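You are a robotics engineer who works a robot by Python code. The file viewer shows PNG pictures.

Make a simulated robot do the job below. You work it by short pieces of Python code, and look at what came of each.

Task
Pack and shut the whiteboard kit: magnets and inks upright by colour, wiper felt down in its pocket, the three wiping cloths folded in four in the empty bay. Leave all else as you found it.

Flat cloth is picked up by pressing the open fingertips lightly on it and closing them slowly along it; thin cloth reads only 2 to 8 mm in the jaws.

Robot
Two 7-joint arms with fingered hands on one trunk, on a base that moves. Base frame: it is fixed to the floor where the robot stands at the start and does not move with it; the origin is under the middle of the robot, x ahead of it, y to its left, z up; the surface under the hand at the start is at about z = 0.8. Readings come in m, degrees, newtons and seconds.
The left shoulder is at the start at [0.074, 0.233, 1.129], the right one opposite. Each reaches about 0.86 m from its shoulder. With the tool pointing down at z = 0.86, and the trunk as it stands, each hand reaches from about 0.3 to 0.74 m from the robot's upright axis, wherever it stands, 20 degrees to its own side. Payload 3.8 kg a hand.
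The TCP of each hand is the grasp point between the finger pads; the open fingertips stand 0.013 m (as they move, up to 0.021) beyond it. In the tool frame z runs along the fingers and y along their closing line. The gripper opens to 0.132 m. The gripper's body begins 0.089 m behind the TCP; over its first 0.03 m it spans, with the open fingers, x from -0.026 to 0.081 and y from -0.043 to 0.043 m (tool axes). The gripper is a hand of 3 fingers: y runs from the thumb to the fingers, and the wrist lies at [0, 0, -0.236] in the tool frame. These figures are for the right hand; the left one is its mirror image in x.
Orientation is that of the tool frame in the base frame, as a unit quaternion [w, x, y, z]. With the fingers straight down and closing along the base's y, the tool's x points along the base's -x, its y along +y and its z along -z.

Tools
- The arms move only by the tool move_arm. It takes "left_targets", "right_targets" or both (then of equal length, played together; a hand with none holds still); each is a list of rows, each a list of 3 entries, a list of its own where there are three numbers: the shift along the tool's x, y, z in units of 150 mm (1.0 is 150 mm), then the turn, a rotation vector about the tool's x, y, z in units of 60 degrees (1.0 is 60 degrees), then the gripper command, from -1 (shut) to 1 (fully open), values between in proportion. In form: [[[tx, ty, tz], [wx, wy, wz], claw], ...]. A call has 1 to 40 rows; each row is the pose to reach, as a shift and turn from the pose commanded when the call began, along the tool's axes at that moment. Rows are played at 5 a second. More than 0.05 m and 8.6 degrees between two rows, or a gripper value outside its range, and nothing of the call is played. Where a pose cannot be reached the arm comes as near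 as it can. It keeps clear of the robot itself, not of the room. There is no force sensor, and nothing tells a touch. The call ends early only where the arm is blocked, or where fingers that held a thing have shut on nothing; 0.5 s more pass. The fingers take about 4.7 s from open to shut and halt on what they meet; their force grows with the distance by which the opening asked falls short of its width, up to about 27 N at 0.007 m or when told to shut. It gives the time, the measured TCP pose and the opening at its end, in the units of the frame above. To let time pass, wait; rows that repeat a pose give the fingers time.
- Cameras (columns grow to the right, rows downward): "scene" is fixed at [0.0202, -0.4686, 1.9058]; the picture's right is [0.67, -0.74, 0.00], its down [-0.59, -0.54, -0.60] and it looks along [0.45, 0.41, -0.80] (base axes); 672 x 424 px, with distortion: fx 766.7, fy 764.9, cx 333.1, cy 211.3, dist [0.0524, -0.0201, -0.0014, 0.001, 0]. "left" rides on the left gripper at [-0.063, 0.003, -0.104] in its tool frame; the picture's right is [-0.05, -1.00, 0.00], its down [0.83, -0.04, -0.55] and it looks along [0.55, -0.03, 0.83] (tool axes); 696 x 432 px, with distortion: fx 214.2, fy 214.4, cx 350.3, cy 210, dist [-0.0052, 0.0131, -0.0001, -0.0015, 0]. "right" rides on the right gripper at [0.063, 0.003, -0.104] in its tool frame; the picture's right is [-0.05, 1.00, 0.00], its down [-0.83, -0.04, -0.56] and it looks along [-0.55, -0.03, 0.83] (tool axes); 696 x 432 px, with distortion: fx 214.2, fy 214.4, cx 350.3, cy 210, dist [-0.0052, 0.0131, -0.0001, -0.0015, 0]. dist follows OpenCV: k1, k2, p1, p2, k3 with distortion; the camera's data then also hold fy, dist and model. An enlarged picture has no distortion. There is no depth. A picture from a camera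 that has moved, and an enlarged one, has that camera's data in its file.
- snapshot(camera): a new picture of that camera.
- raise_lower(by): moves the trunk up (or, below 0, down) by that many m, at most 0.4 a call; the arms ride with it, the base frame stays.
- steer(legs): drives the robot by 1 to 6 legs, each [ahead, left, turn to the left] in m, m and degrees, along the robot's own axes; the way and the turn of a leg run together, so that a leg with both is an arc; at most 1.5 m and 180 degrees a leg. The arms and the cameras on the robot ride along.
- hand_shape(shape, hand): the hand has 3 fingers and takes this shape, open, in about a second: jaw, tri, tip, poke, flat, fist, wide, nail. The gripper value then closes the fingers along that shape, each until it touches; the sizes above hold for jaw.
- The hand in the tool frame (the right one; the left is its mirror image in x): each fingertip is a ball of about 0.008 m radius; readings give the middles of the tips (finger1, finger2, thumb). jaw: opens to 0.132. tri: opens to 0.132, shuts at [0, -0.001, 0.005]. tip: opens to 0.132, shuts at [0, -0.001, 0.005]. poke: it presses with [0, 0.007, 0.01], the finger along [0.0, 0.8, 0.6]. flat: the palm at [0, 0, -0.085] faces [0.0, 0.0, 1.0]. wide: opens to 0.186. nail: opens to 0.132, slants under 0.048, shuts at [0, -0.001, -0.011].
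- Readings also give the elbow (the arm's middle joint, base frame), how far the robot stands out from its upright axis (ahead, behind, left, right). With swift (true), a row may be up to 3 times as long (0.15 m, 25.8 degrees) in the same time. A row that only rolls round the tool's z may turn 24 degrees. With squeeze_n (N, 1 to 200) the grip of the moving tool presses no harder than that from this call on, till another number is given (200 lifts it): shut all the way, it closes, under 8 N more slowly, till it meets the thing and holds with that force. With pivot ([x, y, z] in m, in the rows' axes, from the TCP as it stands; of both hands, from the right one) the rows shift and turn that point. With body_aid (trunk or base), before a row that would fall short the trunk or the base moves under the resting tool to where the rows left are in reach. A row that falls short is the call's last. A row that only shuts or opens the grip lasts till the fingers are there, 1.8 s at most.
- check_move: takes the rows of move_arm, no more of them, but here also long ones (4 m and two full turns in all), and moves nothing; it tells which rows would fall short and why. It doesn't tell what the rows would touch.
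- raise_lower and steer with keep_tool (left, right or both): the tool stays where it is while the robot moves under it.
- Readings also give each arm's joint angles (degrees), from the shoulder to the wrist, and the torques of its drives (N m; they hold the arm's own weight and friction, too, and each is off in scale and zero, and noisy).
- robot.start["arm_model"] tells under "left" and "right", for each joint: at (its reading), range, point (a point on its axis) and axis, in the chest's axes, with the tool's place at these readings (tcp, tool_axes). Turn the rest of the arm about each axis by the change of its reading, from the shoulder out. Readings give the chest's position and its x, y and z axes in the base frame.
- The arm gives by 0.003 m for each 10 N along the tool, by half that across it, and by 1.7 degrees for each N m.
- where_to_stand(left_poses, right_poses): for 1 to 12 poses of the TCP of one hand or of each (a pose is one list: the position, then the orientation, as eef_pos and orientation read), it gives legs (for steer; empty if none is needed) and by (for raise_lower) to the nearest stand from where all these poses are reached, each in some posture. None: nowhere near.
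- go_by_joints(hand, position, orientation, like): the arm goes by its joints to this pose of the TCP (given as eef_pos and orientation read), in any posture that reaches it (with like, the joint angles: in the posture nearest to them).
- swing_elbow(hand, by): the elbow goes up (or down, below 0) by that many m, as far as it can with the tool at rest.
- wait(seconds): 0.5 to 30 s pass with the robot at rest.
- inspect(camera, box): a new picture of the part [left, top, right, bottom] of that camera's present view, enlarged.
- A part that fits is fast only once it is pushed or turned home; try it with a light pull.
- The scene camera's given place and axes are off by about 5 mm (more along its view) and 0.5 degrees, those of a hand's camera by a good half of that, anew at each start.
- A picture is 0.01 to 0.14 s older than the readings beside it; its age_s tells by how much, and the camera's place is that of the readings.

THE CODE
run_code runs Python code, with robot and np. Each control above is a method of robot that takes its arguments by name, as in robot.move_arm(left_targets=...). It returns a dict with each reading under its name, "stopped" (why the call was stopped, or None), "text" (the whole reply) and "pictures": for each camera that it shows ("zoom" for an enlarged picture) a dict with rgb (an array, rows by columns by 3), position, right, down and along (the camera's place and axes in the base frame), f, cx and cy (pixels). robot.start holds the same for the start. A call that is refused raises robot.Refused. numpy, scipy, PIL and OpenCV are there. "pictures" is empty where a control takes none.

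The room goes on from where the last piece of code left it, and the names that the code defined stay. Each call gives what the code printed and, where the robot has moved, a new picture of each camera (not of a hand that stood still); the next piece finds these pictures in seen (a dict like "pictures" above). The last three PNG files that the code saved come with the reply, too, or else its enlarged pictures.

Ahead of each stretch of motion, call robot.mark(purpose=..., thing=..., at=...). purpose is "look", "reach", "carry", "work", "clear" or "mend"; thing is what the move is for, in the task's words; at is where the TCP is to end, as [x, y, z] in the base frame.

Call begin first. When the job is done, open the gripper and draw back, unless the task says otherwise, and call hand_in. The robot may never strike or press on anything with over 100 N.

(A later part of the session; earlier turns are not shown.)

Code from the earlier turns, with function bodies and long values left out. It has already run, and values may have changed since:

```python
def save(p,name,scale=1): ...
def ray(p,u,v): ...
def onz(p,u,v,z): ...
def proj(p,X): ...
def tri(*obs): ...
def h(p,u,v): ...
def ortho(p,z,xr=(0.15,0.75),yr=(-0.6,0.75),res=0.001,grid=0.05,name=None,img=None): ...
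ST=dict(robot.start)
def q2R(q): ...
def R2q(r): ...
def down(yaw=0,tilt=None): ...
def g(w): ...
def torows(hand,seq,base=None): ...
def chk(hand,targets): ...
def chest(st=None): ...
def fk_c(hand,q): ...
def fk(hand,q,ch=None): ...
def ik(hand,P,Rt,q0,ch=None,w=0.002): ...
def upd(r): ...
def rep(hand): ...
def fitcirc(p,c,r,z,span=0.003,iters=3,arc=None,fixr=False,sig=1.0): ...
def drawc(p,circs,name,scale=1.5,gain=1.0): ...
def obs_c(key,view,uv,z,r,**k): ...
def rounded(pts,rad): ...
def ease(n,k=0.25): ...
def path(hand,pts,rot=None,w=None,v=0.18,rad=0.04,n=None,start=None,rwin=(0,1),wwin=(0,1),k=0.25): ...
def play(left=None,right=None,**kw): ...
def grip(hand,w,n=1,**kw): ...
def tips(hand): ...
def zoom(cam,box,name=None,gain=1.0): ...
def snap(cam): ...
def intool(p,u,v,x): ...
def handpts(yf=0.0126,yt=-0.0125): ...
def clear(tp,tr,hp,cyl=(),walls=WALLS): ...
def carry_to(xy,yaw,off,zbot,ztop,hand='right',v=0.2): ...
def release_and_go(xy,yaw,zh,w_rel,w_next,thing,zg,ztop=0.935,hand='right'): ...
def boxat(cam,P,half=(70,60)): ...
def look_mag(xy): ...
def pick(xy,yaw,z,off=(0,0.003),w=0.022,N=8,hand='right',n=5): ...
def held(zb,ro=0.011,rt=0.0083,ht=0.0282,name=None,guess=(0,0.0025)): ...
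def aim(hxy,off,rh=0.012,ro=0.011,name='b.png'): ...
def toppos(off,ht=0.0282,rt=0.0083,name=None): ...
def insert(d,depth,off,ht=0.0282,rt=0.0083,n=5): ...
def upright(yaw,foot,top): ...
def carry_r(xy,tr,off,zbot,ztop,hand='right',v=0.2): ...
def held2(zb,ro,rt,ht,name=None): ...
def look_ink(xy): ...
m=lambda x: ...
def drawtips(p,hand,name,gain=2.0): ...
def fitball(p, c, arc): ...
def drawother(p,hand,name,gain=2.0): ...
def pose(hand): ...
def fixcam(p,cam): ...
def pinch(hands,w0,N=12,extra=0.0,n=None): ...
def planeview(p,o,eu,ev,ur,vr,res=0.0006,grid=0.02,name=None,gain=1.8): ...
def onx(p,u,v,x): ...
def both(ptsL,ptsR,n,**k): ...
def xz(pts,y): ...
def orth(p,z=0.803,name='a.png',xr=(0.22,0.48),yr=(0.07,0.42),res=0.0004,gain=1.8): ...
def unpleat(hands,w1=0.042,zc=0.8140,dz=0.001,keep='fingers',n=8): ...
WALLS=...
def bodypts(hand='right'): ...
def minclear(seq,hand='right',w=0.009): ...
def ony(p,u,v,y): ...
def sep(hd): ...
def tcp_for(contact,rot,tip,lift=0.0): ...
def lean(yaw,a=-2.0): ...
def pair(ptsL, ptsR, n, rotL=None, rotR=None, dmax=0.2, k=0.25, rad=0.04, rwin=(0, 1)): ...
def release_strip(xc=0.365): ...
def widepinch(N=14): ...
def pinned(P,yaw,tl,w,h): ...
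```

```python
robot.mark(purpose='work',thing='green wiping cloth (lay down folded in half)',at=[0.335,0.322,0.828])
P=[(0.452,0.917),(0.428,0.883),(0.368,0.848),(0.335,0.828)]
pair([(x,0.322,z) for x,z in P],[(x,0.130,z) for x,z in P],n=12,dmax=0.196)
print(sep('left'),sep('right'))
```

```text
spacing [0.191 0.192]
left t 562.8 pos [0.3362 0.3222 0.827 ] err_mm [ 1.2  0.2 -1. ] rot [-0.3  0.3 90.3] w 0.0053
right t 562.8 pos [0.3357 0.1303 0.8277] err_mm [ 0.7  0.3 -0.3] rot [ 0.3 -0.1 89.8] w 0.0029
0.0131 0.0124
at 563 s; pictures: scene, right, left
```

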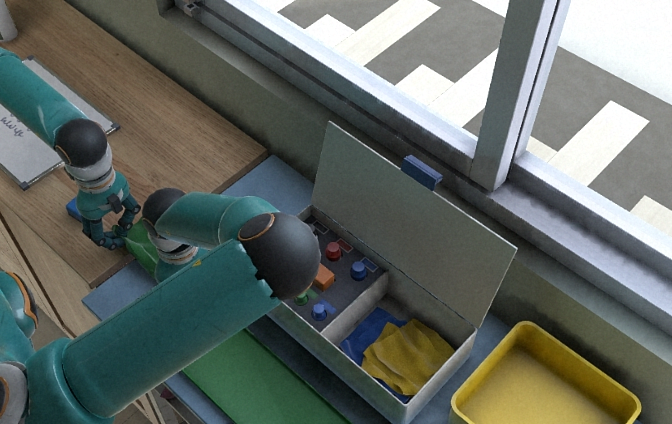

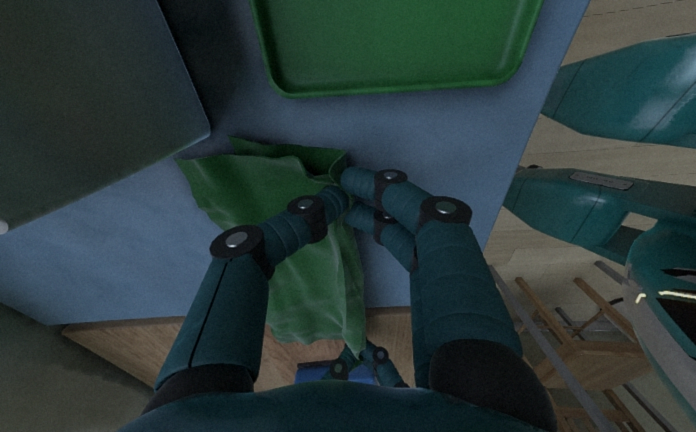

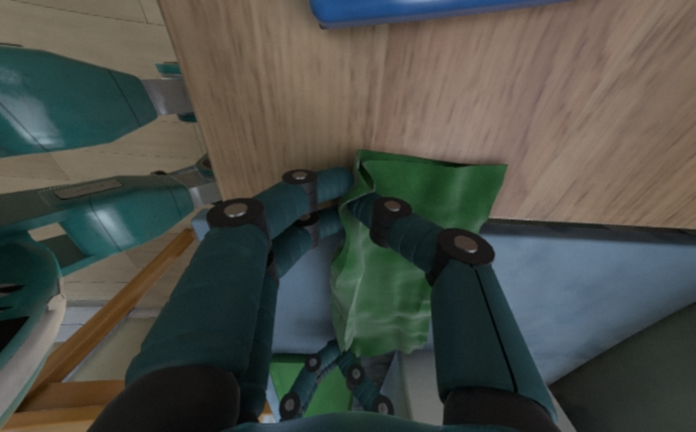

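```python
pr=zoom('right',[160,110,370,240],'zr.png',gain=2.2)
pl=zoom('left',[330,130,530,250],'zl.png',gain=1.5)
p=seen['right']
for q in [(177,158),(230,138),(275,342),(345,152)]: print('R',q,onz(p,*q,0.803) if True else None)
p=seen['left']
for q in [(506,165),(470,165),(360,150),(430,350)]: print('L',q,onz(p,*q,0.803))
```

```text
R (177, 158) [0.4422 0.1074 0.803 ]
R (230, 138) [0.4052 0.0971 0.803 ]
R (275, 342) [0.4409 0.3432 0.803 ]
R (345, 152) [0.3382 0.1091 0.803 ]
L (506, 165) [0.4262 0.3408 0.803 ]
L (470, 165) [0.4038 0.3396 0.803 ]
L (360, 150) [0.3346 0.345  0.803 ]
L (430, 350) [0.4452 0.0929 0.803 ]
at 563 s; pictures: zr.png, zl.png
```

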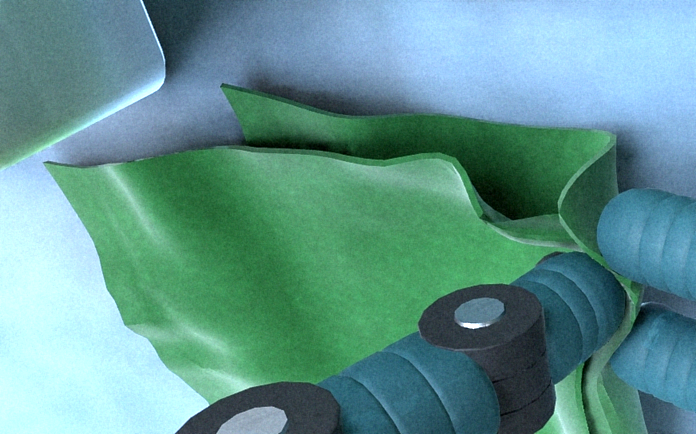

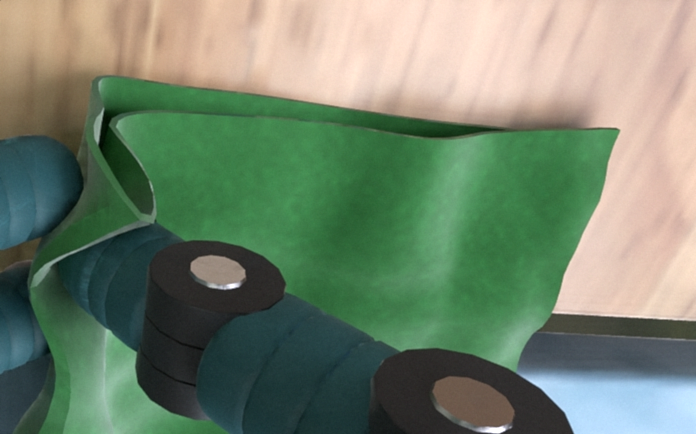

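```python
robot.mark(purpose='clear',thing='green wiping cloth (let go of the fold)',at=[0.365,0.222,0.895])
release_strip()
```

```text
left t 566.9 pos [0.3504 0.4297 0.9207] err_mm [ 0.4 -0.3  0.7] rot [-0.3  0.4 90.3] w 0.0393
right t 566.9 pos [0.3657 0.2223 0.8939] err_mm [ 0.7  0.3 -1.1] rot [-0.1  0.1  1.7] w 0.0776
at 567 s; pictures: scene, right, left
```

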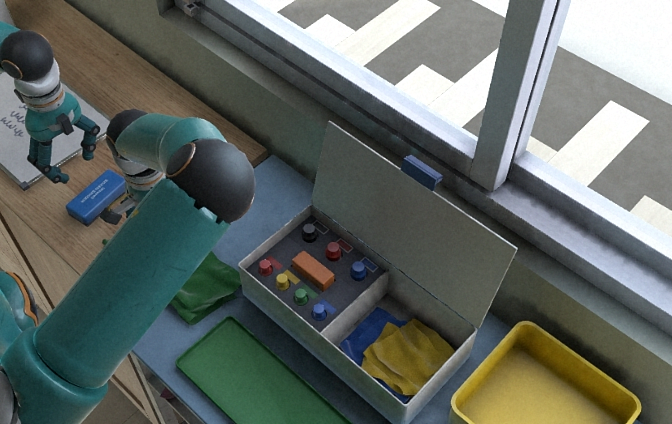

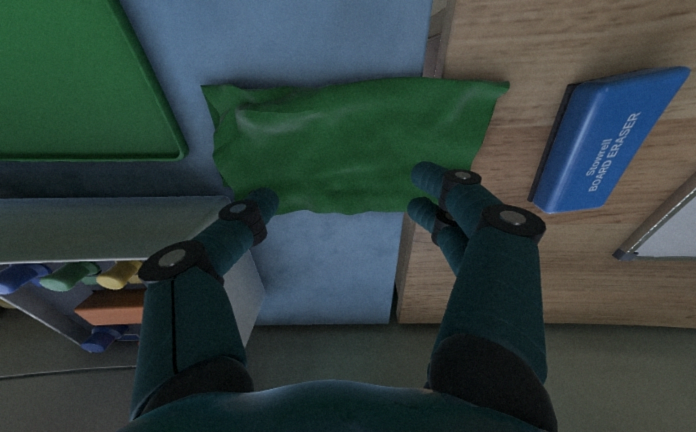

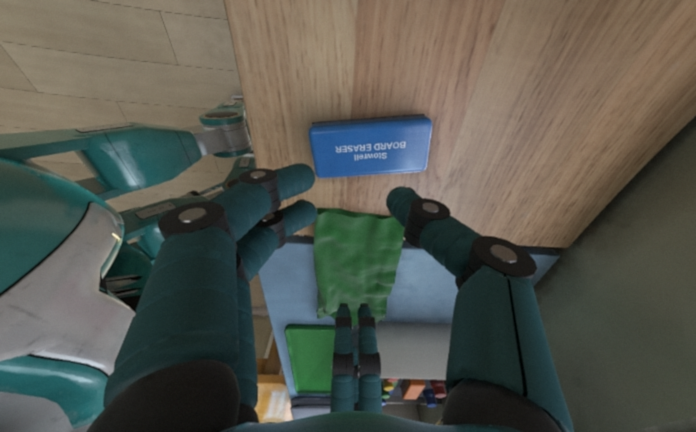

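```python
p=seen['right']
for q in [(203,86),(508,83),(232,188),(350,213),(350,82),(215,140),(485,135),(470,175)]: print('R',q,onz(p,*q,0.805))
p=seen['left']
for q in [(316,209),(404,218),(318,315),(386,320)]: print('L',q,onz(p,*q,0.805))
zoom('right',[180,50,530,260],'zr.png',gain=2.0)
zoom('scene',[150,230,270,340],'zs.png',gain=1.6)
zoom('left',[290,190,430,330],'zl.png',gain=1.6)
```

```text
R (203, 86) [0.3135 0.107  0.805 ]
R (508, 83) [0.3165 0.3441 0.805 ]
R (232, 188) [0.4027 0.0999 0.805 ]
R (350, 213) [0.4359 0.2188 0.805 ]
R (350, 82) [0.3128 0.2217 0.805 ]
R (215, 140) [0.3548 0.1006 0.805 ]
R (485, 135) [0.3553 0.3394 0.805 ]
R (470, 175) [0.3933 0.3373 0.805 ]
L (316, 209) [0.3069 0.3459 0.805 ]
L (404, 218) [0.4171 0.3388 0.805 ]
L (318, 315) [0.3034 0.1113 0.805 ]
L (386, 320) [0.4307 0.1015 0.805 ]
at 567 s; pictures: zr.png, zs.png, zl.png
```

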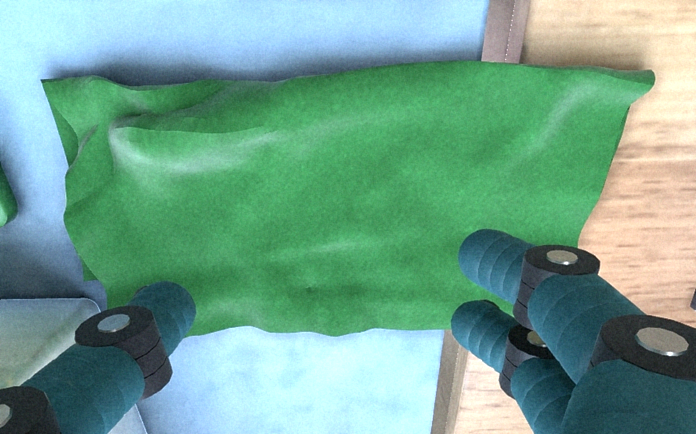

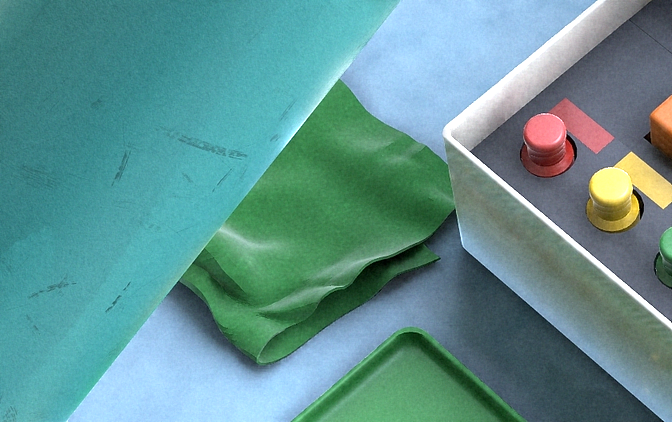

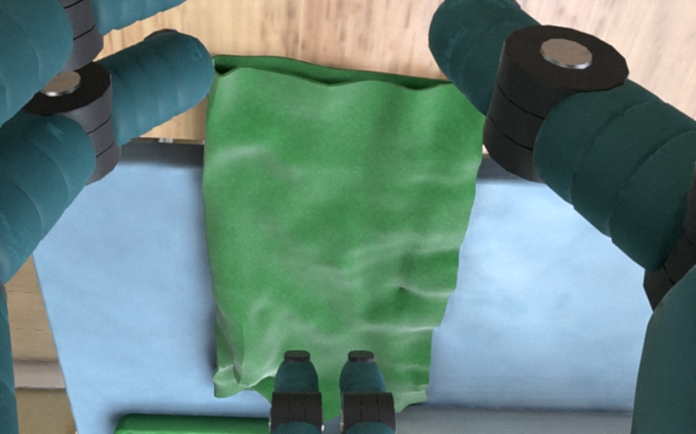

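```python
robot.mark(purpose='reach',thing='green wiping cloth (middle of the doubled strip)',at=[0.366,0.221,0.8125])
play(right=path('right',[(0.366,0.221,0.8125)],rot=down(0),n=7))
print(ST['right_fingertips'],ST['right_joint torques'])
```

```text
right t 568.7 pos [0.3658 0.2211 0.8156] err_mm [-0.2  0.1  3.1] rot [0.3 0.  0.3] w 0.0775
[[0.0118, 0.0472, 0.005], [-0.0119, 0.0464, 0.0054], [-0.0001, -0.0487, 0.004]] [12.16, 4.28, 2.01, -1.13, -0.08, 0.07, -0.02]
at 569 s; pictures: scene, right
```

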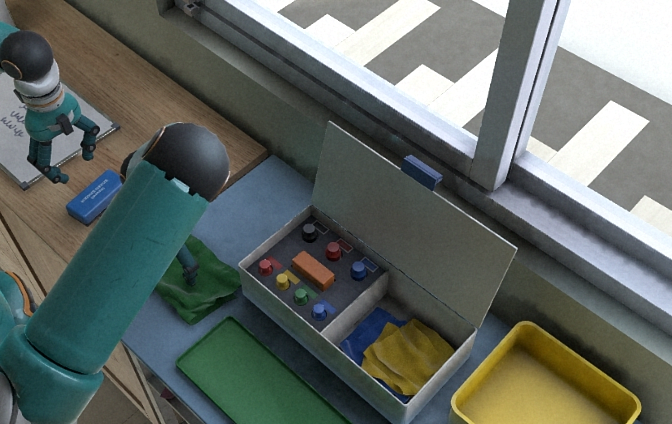

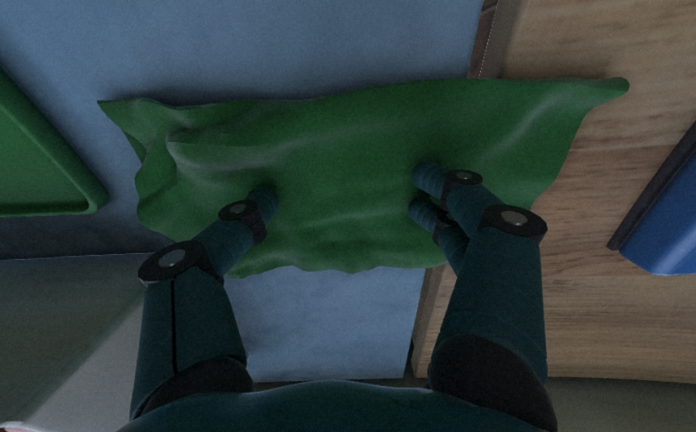

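```python
robot.mark(purpose='work',thing='green wiping cloth (pinch the second fold)',at=[0.366,0.221,0.813])
widepinch()
```

```text
right t 574.0 pos [0.3662 0.2223 0.814 ] err_mm [0.4 1.2 0.2] rot [0.2 0.  0.3] w 0.0134
0.0206 [[0.0115, 0.0103, 0.004], [-0.0118, 0.0102, 0.0028], [-0.0001, -0.0102, 0.0009]]
at 574 s; pictures: scene, right
```

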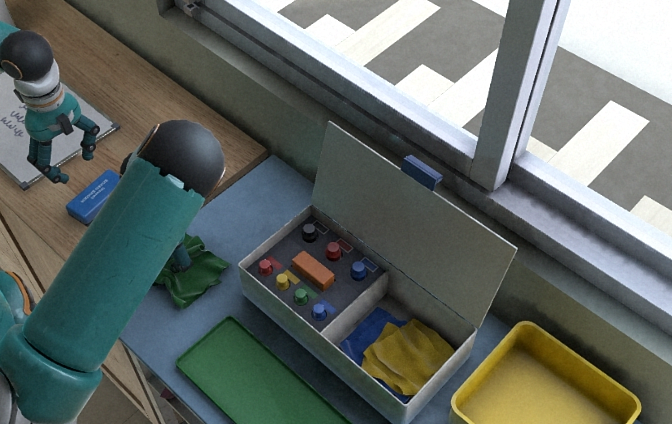

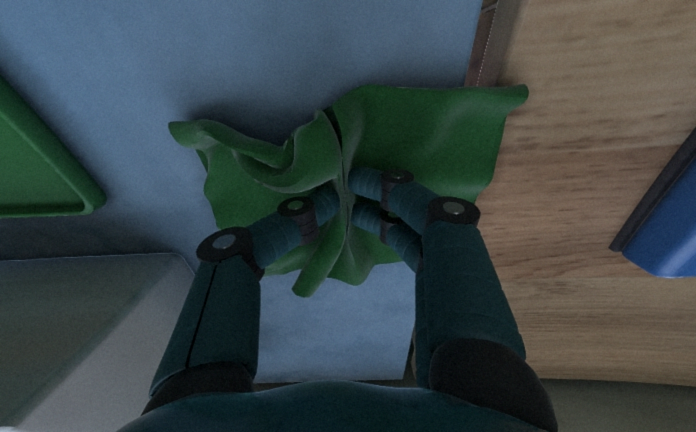

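```python
robot.mark(purpose='carry',thing='green wiping cloth (lift, folding in four)',at=[0.375,0.21,0.96])
play(right=path('right',[(0.366,0.222,0.87),(0.375,0.212,0.96)],n=9))
print(sep('right'))
zoom('right',[250,90,450,330],'zr.png',gain=1.8)
zoom('left',[270,230,430,390],'zl.png',gain=1.6)
```

```text
right t 576.3 pos [0.3745 0.2115 0.9573] err_mm [-0.5 -0.5 -2.7] rot [-0.1  0.2  0.2] w 0.0091
0.0192
at 577 s; pictures: scene, right, zr.png, zl.png
```

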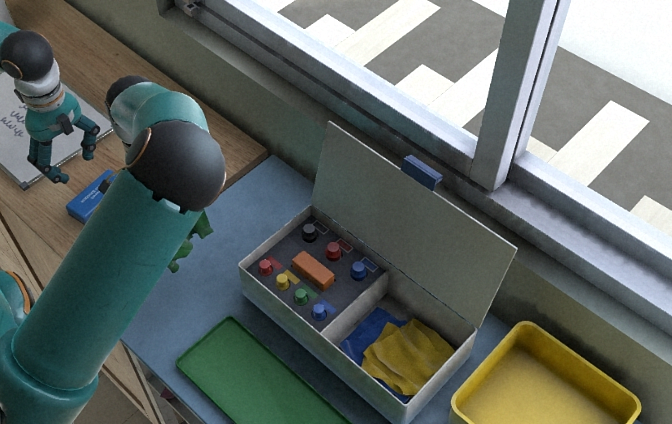

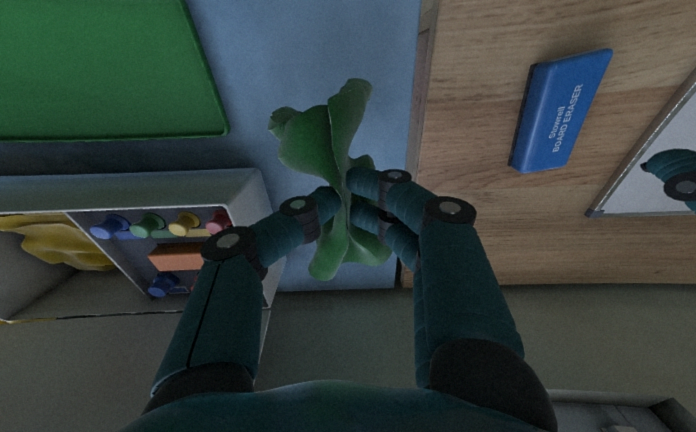

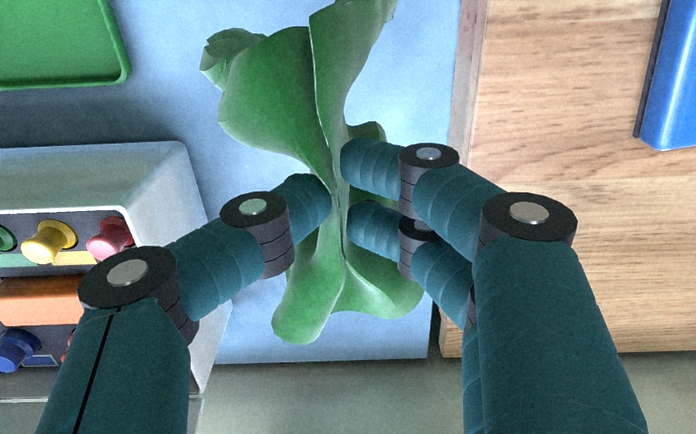

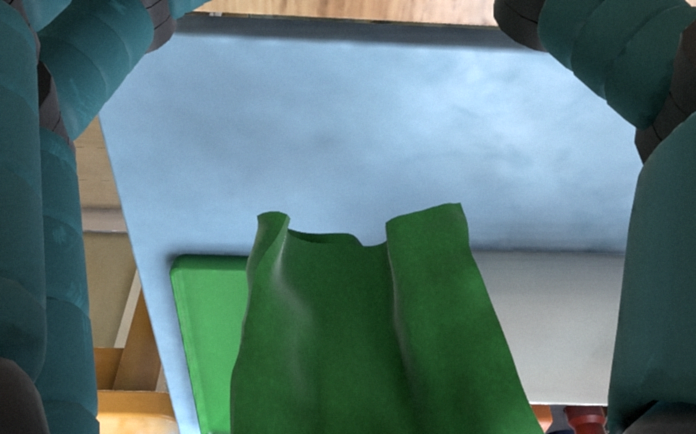

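```python
p=snap('left')
zoom('left',[230,260,480,432],'zl.png',gain=1.6)
for q in [(331,309),(396,306)]: print(q,ony(p,*q,0.225))
zoom('scene',[320,270,490,420],'zs.png',gain=1.4)
```

```text
(331, 309) [0.337  0.225  0.8634]
(396, 306) [0.4246 0.225  0.8561]
at 578 s; pictures: zl.png, zs.png
```

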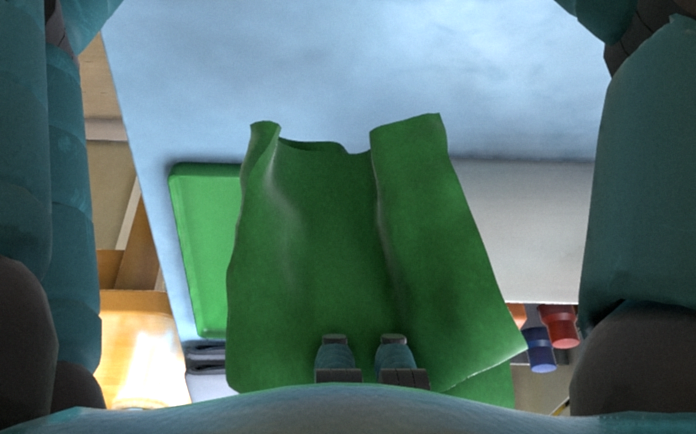

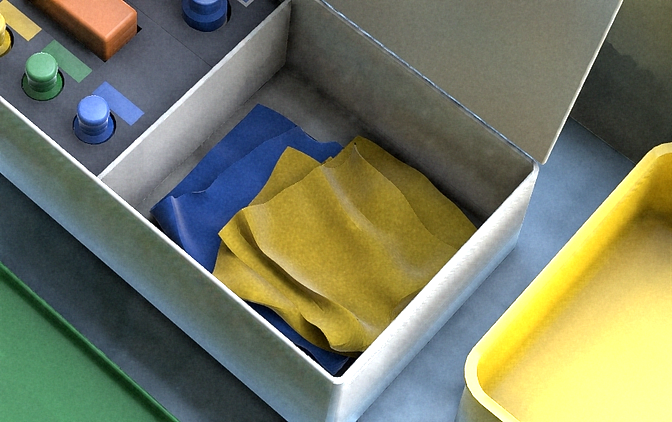

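```python
seq=path('right',[(0.41,0.16,1.0),(0.490,0.02,0.998),(0.492,-0.035,0.982),(0.492,-0.068,0.938),(0.492,-0.125,0.898),(0.492,-0.180,0.856)],rot=down(0),n=22,rad=0.03)
print(minclear(seq,'right',0.012))
print(chk('right',[(s[0],s[1]) for s in seq]))
```

```text
(np.float64(0.0169), 15, 22)
every row is in reach
right fingertips at the last pose, as now bent (base frame): [[0.48, -0.171, 0.852], [0.504, -0.17, 0.853], [0.492, -0.19, 0.855]]
at 578 s; pictures: scene
```

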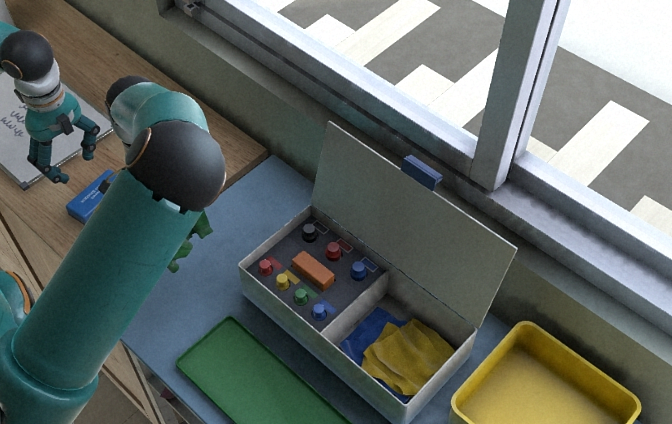

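```python
robot.mark(purpose='carry',thing='green wiping cloth, folded in four, into the empty bay',at=[0.492,-0.180,0.856])
play(right=seq)
print(sep('right'))
zoom('scene',[290,240,490,420],'zs.png',gain=1.4)
```

```text
right t 582.6 pos [ 0.4925 -0.1802  0.8567] err_mm [ 0.5 -0.2  0.7] rot [-0.2 -0.2  0.2] w 0.0091
0.0192
at 583 s; pictures: scene, right, zs.png
```

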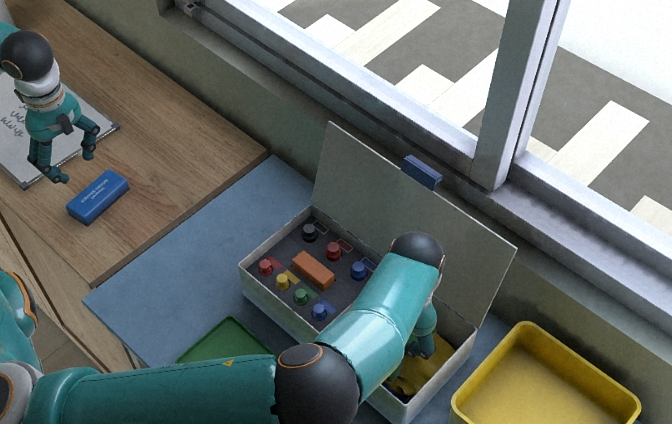

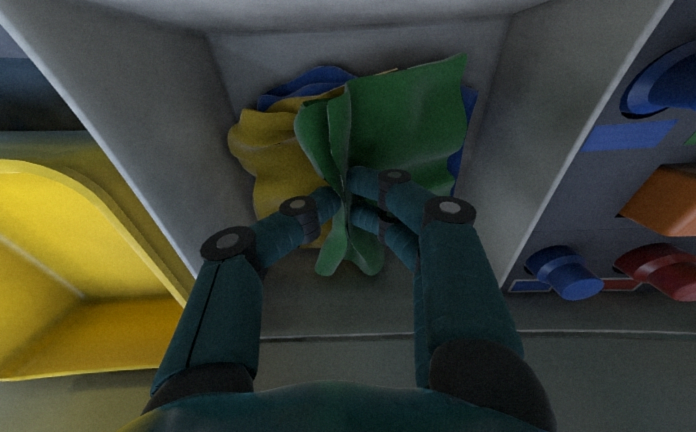

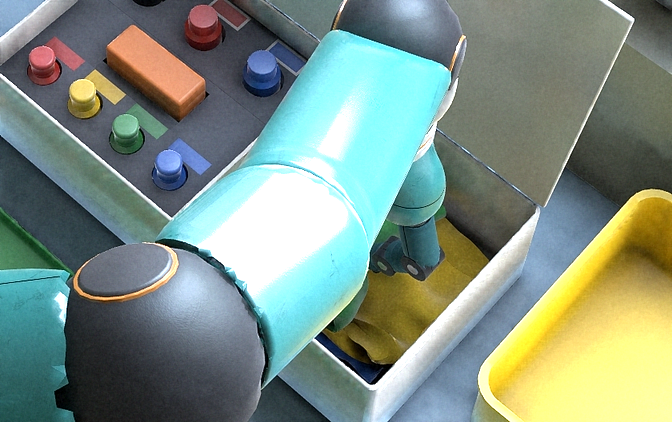

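```python
p0,r0=pose('right')
s=[(p0+[0,-0.001,0],r0,g(0.02)),(p0+[0,-0.003,0.001],r0,g(0.028))]
s+=path('right',[(0.492,-0.192,0.866),(0.492,-0.209,0.890),(0.492,-0.226,0.925),(0.478,-0.20,0.965)],start=s[-1],rad=0.015,n=10)
print(minclear(s,'right',0.028))
for q in s: print(q[0].round(3), minclear([q],'right',0.028)[0])
zoom('right',[220,40,500,300],'zr.png',gain=1.8)
```

```text
(np.float64(0.0002), 4, 12)
[ 0.492 -0.181  0.857] 0.013
[ 0.492 -0.183  0.858] 0.0114
[ 0.492 -0.186  0.86 ] 0.0098
[ 0.492 -0.192  0.867] 0.0057
[ 0.492 -0.202  0.881] 0.0002
[ 0.492 -0.211  0.895] 0.0007
[ 0.492 -0.219  0.91 ] 0.0058
[ 0.491 -0.222  0.926] 0.0212
[ 0.486 -0.216  0.941] 0.0364
[ 0.482 -0.207  0.954] 0.0515
[ 0.479 -0.202  0.962] 0.0608
[ 0.478 -0.2    0.965] 0.0639
at 583 s; pictures: zr.png
```

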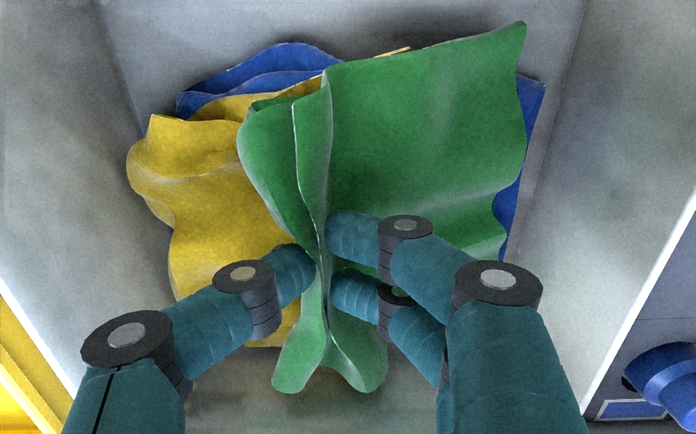

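```python
s=[(p0+[0,-0.001,0],r0,g(0.02)),(p0+[0,-0.003,0.001],r0,g(0.028))]
s+=path('right',[(0.492,-0.187,0.866),(0.492,-0.199,0.889),(0.492,-0.216,0.918),(0.482,-0.195,0.96)],start=s[-1],rad=0.012,n=10)
mc=minclear(s,'right',0.028);print(mc)
assert mc[0]>0.005
robot.mark(purpose='clear',thing='green wiping cloth (let go in the bay)',at=[0.482,-0.195,0.96])
play(right=s)
zoom('right',[220,90,480,300],'zr.png',gain=1.8)
zoom('scene',[320,270,490,420],'zs.png',gain=1.4)
```

```text
(np.float64(0.0073), 4, 12)
right t 585.3 pos [ 0.4821 -0.1956  0.9603] err_mm [ 0.1 -0.6  0.3] rot [-0.2 -0.2  0.1] w 0.0281
at 585 s; pictures: scene, right, zr.png, zs.png
```

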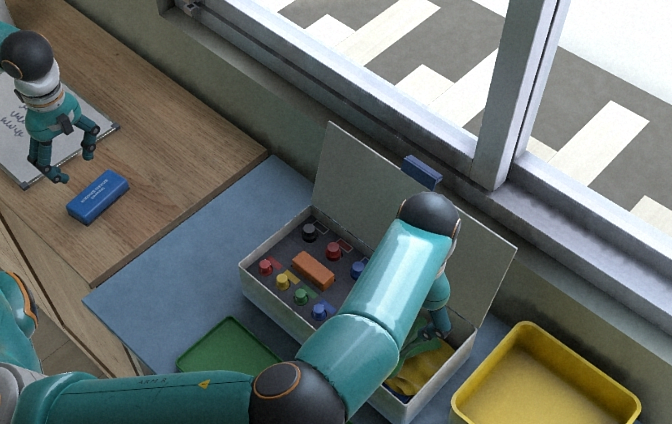

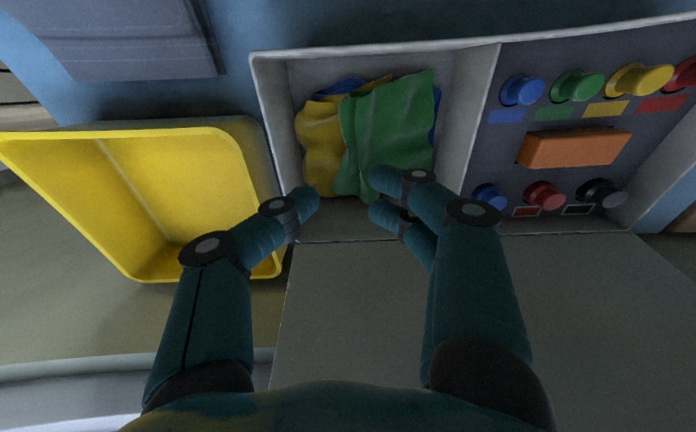

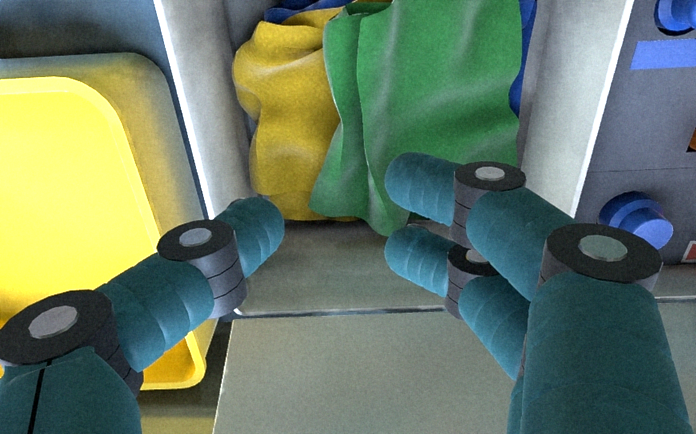

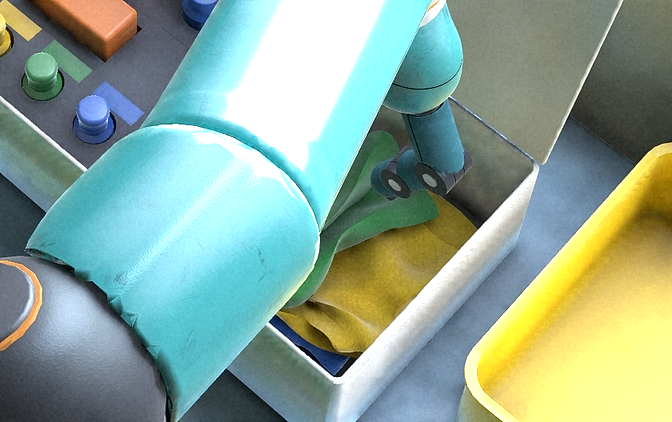

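```python
pz=zoom('right',[280,55,460,215],'zr.png',gain=2.0)
p=seen['right']
for q in [(432,71),(432,165),(343,100),(334,192),(368,203),(357,100),(395,78)]: print(q,onz(p,*q,0.84))
zoom('scene',[380,310,460,390],'zs.png',gain=1.7)
```

```text
(432, 71) [ 0.4267 -0.1226  0.84  ]
(432, 165) [ 0.5144 -0.1084  0.84  ]
(343, 100) [ 0.4455 -0.2022  0.84  ]
(334, 192) [ 0.5431 -0.2198  0.84  ]
(368, 203) [ 0.5606 -0.1793  0.84  ]
(357, 100) [ 0.4461 -0.1891  0.84  ]
(395, 78) [ 0.4303 -0.1547  0.84  ]
at 585 s; pictures: zr.png, zs.png
```

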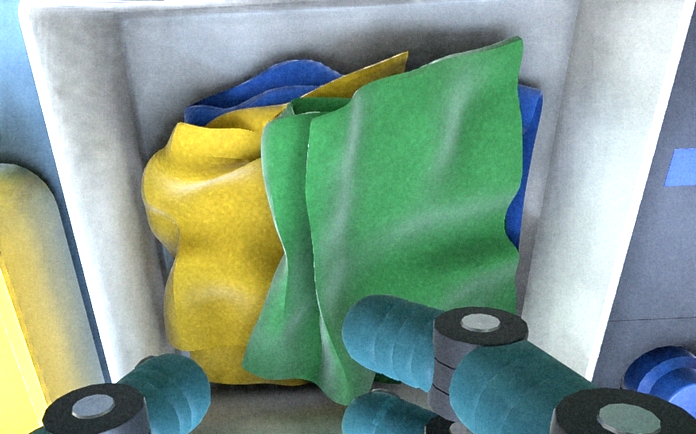

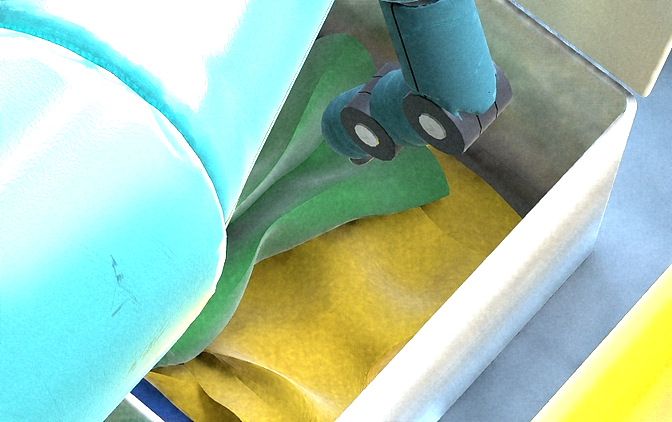

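```python
print(WALLS)
ps=zoom('scene',[380,310,460,390],'zs.png',gain=1.7)
```

```text
[((0.407, -0.255, 0.8), (0.4115, 0.095, 0.892)), ((0.41, 0.0905, 0.8), (0.58, 0.095, 0.892)), ((0.41, -0.085, 0.8), (0.58, -0.0805, 0.878)), ((0.573, -0.255, 0.8), (0.58, 0.095, 0.895)), ((0.41, -0.08, 0.8), (0.58, 0.095, 0.886)), ((0.41, -0.255, 0.8), (0.58, -0.251, 0.892)), ((0.41, -0.255, 0.8), (0.58, 0, 0.805)), ((np.float64(0.577), -0.255, np.float64(0.895)), (0.62, 0.095, np.float64(0.905))), ((np.float64(0.5793999999999999), -0.255, np.float64(0.905)), (0.62, 0.095, np.float64(0.915))), ((np.float64(0.5818), -0.255, np.float64(0.915)), (0.62, 0.095, np.float64(0.925))), ((np.float64(0.5841999999999999), -0.255, np.float64(0.925)), (0.62, 0.095, np.float64(0.935))), ((np.float64(0.5866), -0.255, np.float64(0.935)), (0.62, 0.095, np.float64(0.9450000000000001))), ((np.float64(0.589), -0.255, np.float64(0.9450000000000001)), (0.62, 0.095, np.float64(0.9550000000000001))), ((np.float64(0.5913999999999999), -0.255, np.float64(0.9550000000000001)), (0.62, 0.095, np.float64(0.9650000000000001))), ((np.float64(0.5938), -0.255, np.float64(0.9650000000000001)), (0.62, 0.095, np.float64(0.9750000000000001))), ((np.float64(0.5962), -0.255, np.float64(0.9750000000000001)), (0.62, 0.095, np.float64(0.9850000000000001))), ((np.float64(0.5986), -0.255, np.float64(0.9850000000000001)), (0.62, 0.095, np.float64(0.9950000000000001))), ((np.float64(0.601), -0.255, np.float64(0.9950000000000001)), (0.62, 0.095, np.float64(1.0050000000000001))), ((np.float64(0.6033999999999999), -0.255, np.float64(1.0050000000000001)), (0.62, 0.095, np.float64(1.0150000000000001))), ((np.float64(0.6058), -0.255, np.float64(1.0150000000000001)), (0.62, 0.095, np.float64(1.0250000000000001))), ((np.float64(0.6082), -0.255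, np.float64(1.0250000000000001)), (0.62, 0.095, np.float64(1.0350000000000001))), ((np.float64(0.6106), -0.255, np.float64(1.0350000000000001)), (0.62, 0.095, np.float64(1.0450000000000002))), ((np.float64(0.613), -0.255, np.float64(1.0450000000000002)), (0.62, 0.095, np.float64(1.0550000000000002))), ((np.float64(0.6154), -0.255, np.float64(1.0550000000000002)), (0.62, 0.095, np.float64(1.0650000000000002)))]
at 585 s; pictures: zs.png
```

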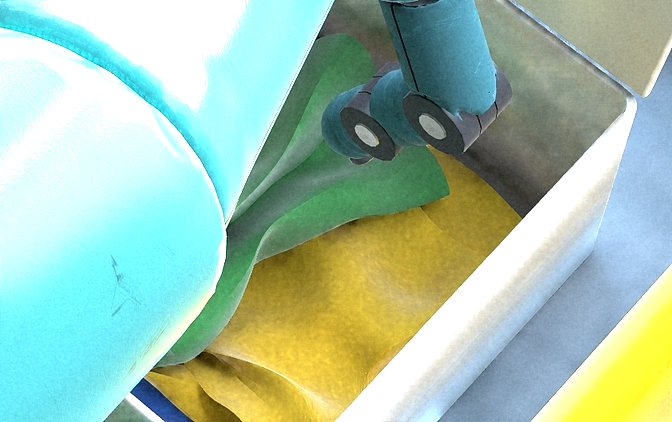

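```python
print(tri((ps,448,195),(pz,243,377)))
print(tri((ps,345,36),(pz,345,405)))
print(tri((ps,170,363),(pz,268,120)))
for q in [(310,120),(315,250),(330,330)]:
    print(q,[onz(pz,*q,z).round(3) for z in (0.85,0.865)])
st=path('right',[(0.492,-0.145,0.915),(0.494,-0.132,0.875),(0.494,-0.147,0.856)],rot=down(90),w=0.03,n=18,rwin=(0,0.75),rad=0.02)
st2=path('right',[(0.494,-0.180,0.857),(0.494,-0.203,0.855),(0.494,-0.214,0.847),(0.494,-0.214,0.838)],start=st[-1],n=8,rad=0.008)
print(minclear(st,'right',0.03),minclear(st2,'right',0.03))
print(chk('right',[(s[0],s[1]) for s in st+st2]))
```

```text
(array([ 0.5461, -0.2194,  0.8329]), [0.0028, 0.0028])
(array([ 0.5478, -0.1742,  0.8639]), [0.001, 0.001])
(array([ 0.4427, -0.1983,  0.847 ]), [0.0012, 0.0012])
(310, 120) [array([ 0.444, -0.185,  0.85 ]), array([ 0.442, -0.185,  0.865])]
(315, 250) [array([ 0.487, -0.185,  0.85 ]), array([ 0.482, -0.185,  0.865])]
(330, 330) [array([ 0.52, -0.18,  0.85]), array([ 0.513, -0.18 ,  0.865])]
(np.float64(0.0197), 17, 18) (np.float64(0.014), 7, 8)
every row is in reach
right fingertips at the last pose, as now bent (base frame): [[0.471, -0.225, 0.831], [0.472, -0.201, 0.832], [0.517, -0.213, 0.833]]
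at 585 s; pictures: scene
```

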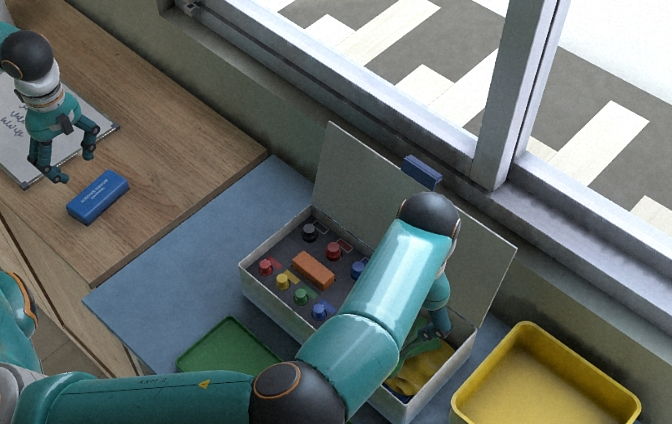

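```python
robot.mark(purpose='work',thing='green wiping cloth (smooth the fold down)',at=[0.494,-0.214,0.838])
st3=path('right',[(0.494,-0.214,0.875),(0.47,-0.185,0.96)],start=st2[-1],n=7,rad=0.02)
print(minclear(st3,'right',0.03))
play(right=st+st2+st3)
pz=zoom('right',[250,80,470,280],'zr.png',gain=1.9)
zoom('scene',[320,270,490,420],'zs.png',gain=1.4)
```

```text
(np.float64(0.0142), 0, 7)
Traceback (most recent call last):
  File "code241", line 4, in <module>
    play(right=st+st2+st3)
    ~~~~^^^^^^^^^^^^^^^^^^
  File "code14", line 33, in play
    r=upd(robot.move_arm(**{k+'_targets':torows(k,v[i:i+40]) for k,v in seqs.items()},**kw))
          ~~~~~~~~~~~~~~^^^^^^^^^^^^^^^^^^^^^^^^^^^^^^^^^^^^^^^^^^^^^^^^^^^^^^^^^^^^^^^^^^^
Refused: row 5 steps farther than a row can; nothing moved
at 585 s; pictures: scene
```

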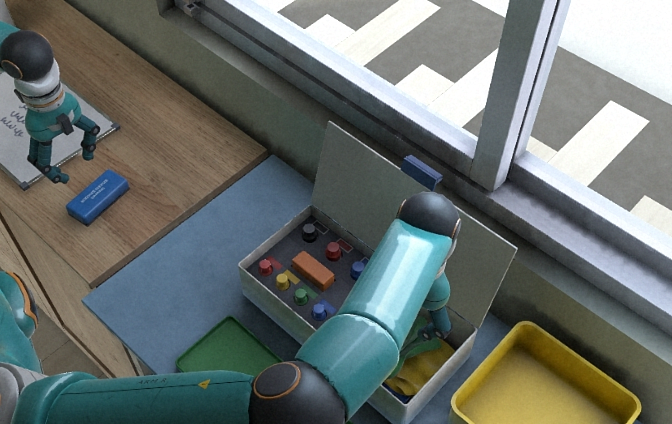

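```python
st=path('right',[(0.492,-0.145,0.915),(0.494,-0.132,0.875),(0.494,-0.147,0.856)],rot=down(90),w=0.03,n=20,rwin=(0,0.8),rad=0.02)
print(minclear(st,'right',0.03))
play(right=st+st2+st3)
pz=zoom('right',[250,80,470,280],'zr.png',gain=1.9)
zoom('scene',[320,270,490,420],'zs.png',gain=1.4)
```

```text
(np.float64(0.0197), 19, 20)
right t 592.9 pos [ 0.4698 -0.1845  0.9596] err_mm [-0.2  0.5 -0.4] rot [ 0.1 -0.5 89.7] w 0.0294
at 593 s; pictures: scene, right, zr.png, zs.png
```

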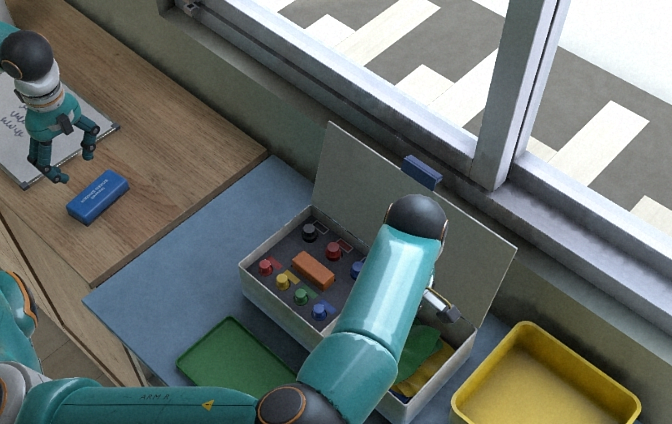

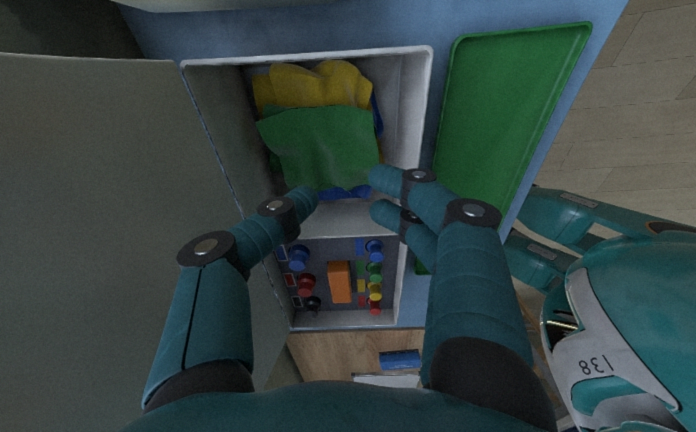

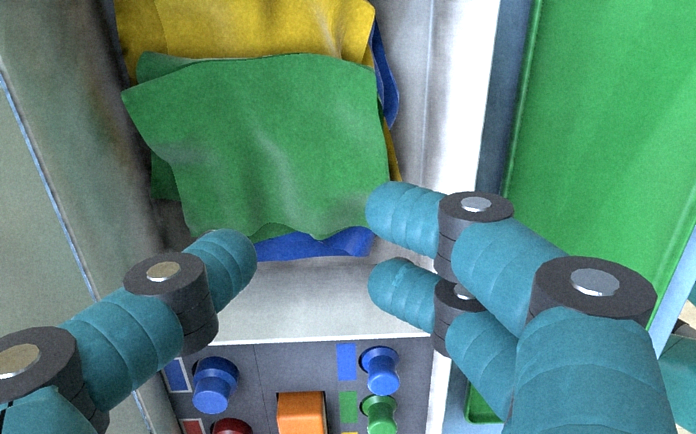

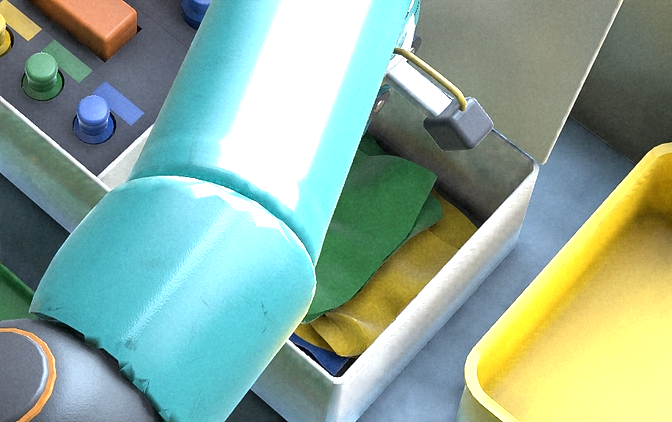

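```python
ps=zoom('scene',[320,270,490,420],None)
print(tri((ps,436,176),(pz,122,95)))
print(tri((ps,442,205),(pz,140,53)))
for q in [(122,95),(190,235),(375,70),(385,200),(260,55),(270,225),(152,197)]: print(q,onz(pz,*q,0.84).round(3))
pc=zoom('scene',[385,140,465,205],'zc.png',gain=1.3)
pl=zoom('scene',[290,100,530,350],'zlid.png',gain=1.2)
pz2=zoom('right',[230,40,440,230],'zr.png',gain=1.9)
```

```text
(array([ 0.5512, -0.2094,  0.8548]), [0.0, 0.0])
(array([ 0.5336, -0.226 ,  0.8679]), [0.0007, 0.0007])
(122, 95) [ 0.558 -0.207  0.84 ]
(190, 235) [ 0.543 -0.133  0.84 ]
(375, 70) [ 0.442 -0.21   0.84 ]
(385, 200) [ 0.437 -0.148  0.84 ]
(260, 55) [ 0.492 -0.219  0.84 ]
(270, 225) [ 0.498 -0.137  0.84 ]
(152, 197) [ 0.557 -0.156  0.84 ]
at 593 s; pictures: zc.png, zlid.png, zr.png
```

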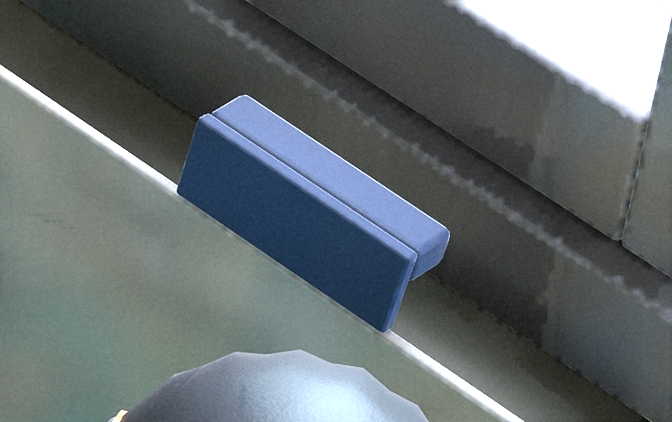

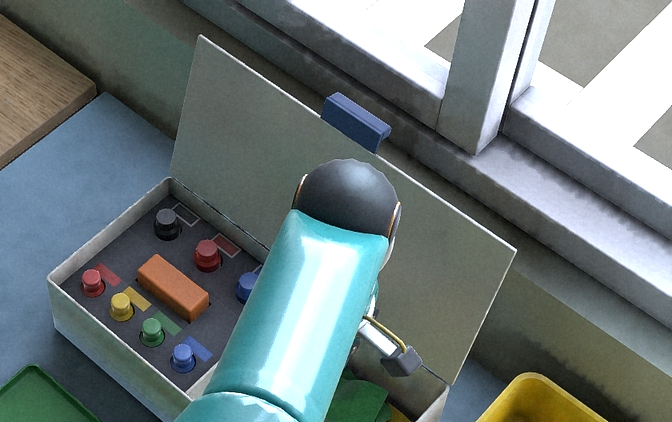

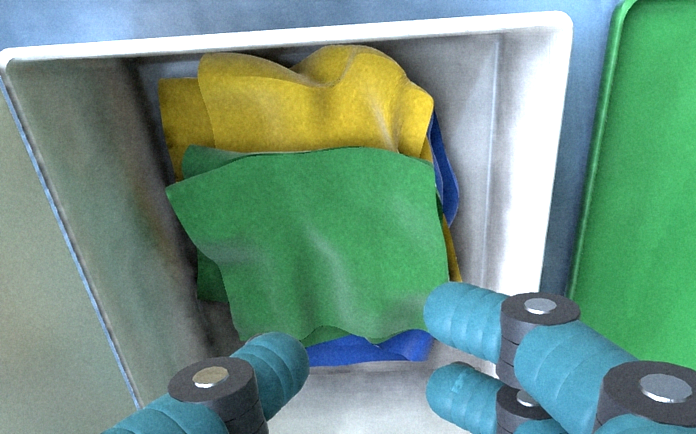

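```python
pw=zoom('scene',[340,90,580,250],'zw.png',gain=1.0)
pw2=zoom('scene',[130,0,370,200],'zw2.png',gain=1.1)
print('lid corners', ony(pl,200,35,0.095), ony(pl,516,250,-0.255))
print('hinge', ony(pl,171,176,0.095), ony(pl,453,384,-0.255))
print('front corner', ony(pl,48,278,0.095))
def onplane(p,u,v,P0,n):
    o,d=ray(p,u,v);t=np.dot(np.array(P0)-o,n)/np.dot(d,n);return o+t*d
A=ony(pl,200,35,0.095);B=ony(pl,516,250,-0.255);H1=ony(pl,171,176,0.095);H2=ony(pl,453,384,-0.255)
E=(A+B)/2;H=(H1+H2)/2;u_=(E-H)/np.linalg.norm(E-H);print(E,H,np.linalg.norm(E-H),np.degrees(np.arctan2(u_[2],-u_[0])))
n_=np.cross(u_,[0,1,0]);n_/=np.linalg.norm(n_);print(n_)
for q in [(177,192),(386,332),(200,117),(415,254)]:
    X=onplane(pc,*q,E,n_);print(q,X.round(4),'r',np.dot(X-H,u_).round(4))
```

```text
lid corners [0.6316 0.095  1.0458] [ 0.6241 -0.255   1.0504]
hinge [0.5875 0.095  0.8768] [ 0.5803 -0.255   0.8879]
front corner [0.4185 0.095  0.8812]
[ 0.6278 -0.08    1.0481] [ 0.5839 -0.08    0.8824] 0.1714760544311733 104.83845500517009
[-0.9667  0.      0.2561]
(177, 192) [ 0.6278 -0.0501  1.048 ] r 0.1713
(386, 332) [ 0.6277 -0.1097  1.0477] r 0.1711
(200, 117) [ 0.6334 -0.0502  1.0691] r 0.1931
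(415, 254) [ 0.6336 -0.1102  1.0699] r 0.194
at 593 s; pictures: zw.png, zw2.png
```

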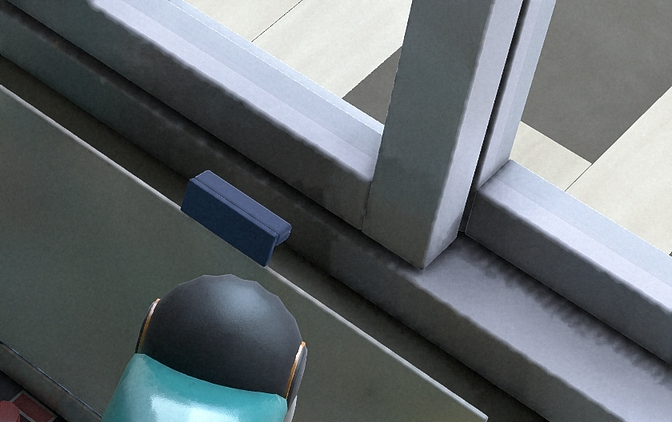

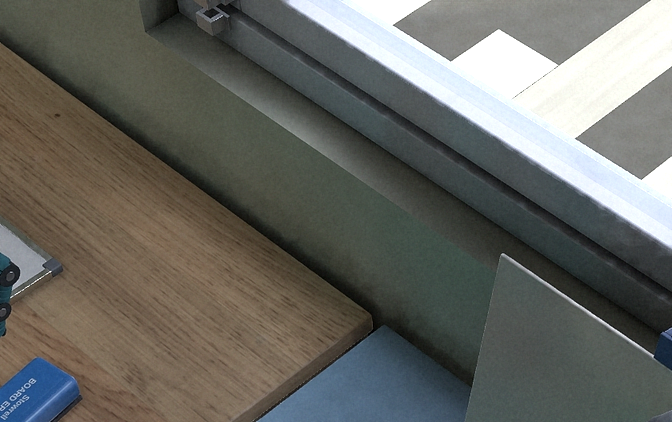

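```python
print('table far edge',onz(pw2,388,325,0.801),onz(pw2,372,315,0.801),onz(pw2,150,155,0.801))
for xw in (0.66,0.675):
    S=onx(pw2,330,155,xw);S2=onx(pw2,146,31,xw);print('sill front',S,S2)
    F=onz(pw2,330,110,S[2]);F2=onz(pw2,178,14,S[2]);print('frame foot',F,F2)
    T=onx(pw,420,280,F[0]);print('frame top edge',T)
    print('mullion foot',onz(pw,423,268,T[2]),onz(pw,362,228,T[2]))
```

```text
table far edge [0.6695 0.2721 0.801 ] [0.6682 0.2914 0.801 ] [0.6692 0.6038 0.801 ]
sill front [0.66   0.3139 0.9874] [0.66   0.547  0.9885]
frame foot [0.6981 0.3537 0.9874] [0.6951 0.5454 0.9874]
frame top edge [ 0.6981 -0.1675  1.0195]
mullion foot [ 0.7063 -0.1637  1.0195] [ 0.7069 -0.1212  1.0195]
sill front [0.675  0.3324 0.9658] [0.675  0.5709 0.9669]
frame foot [0.714  0.3731 0.9658] [0.711  0.5693 0.9658]
frame top edge [ 0.714  -0.1604  0.9986]
mullion foot [ 0.7224 -0.1566  0.9986] [ 0.723  -0.113   0.9986]
at 593 s; pictures: none, as the robot has not moved
```

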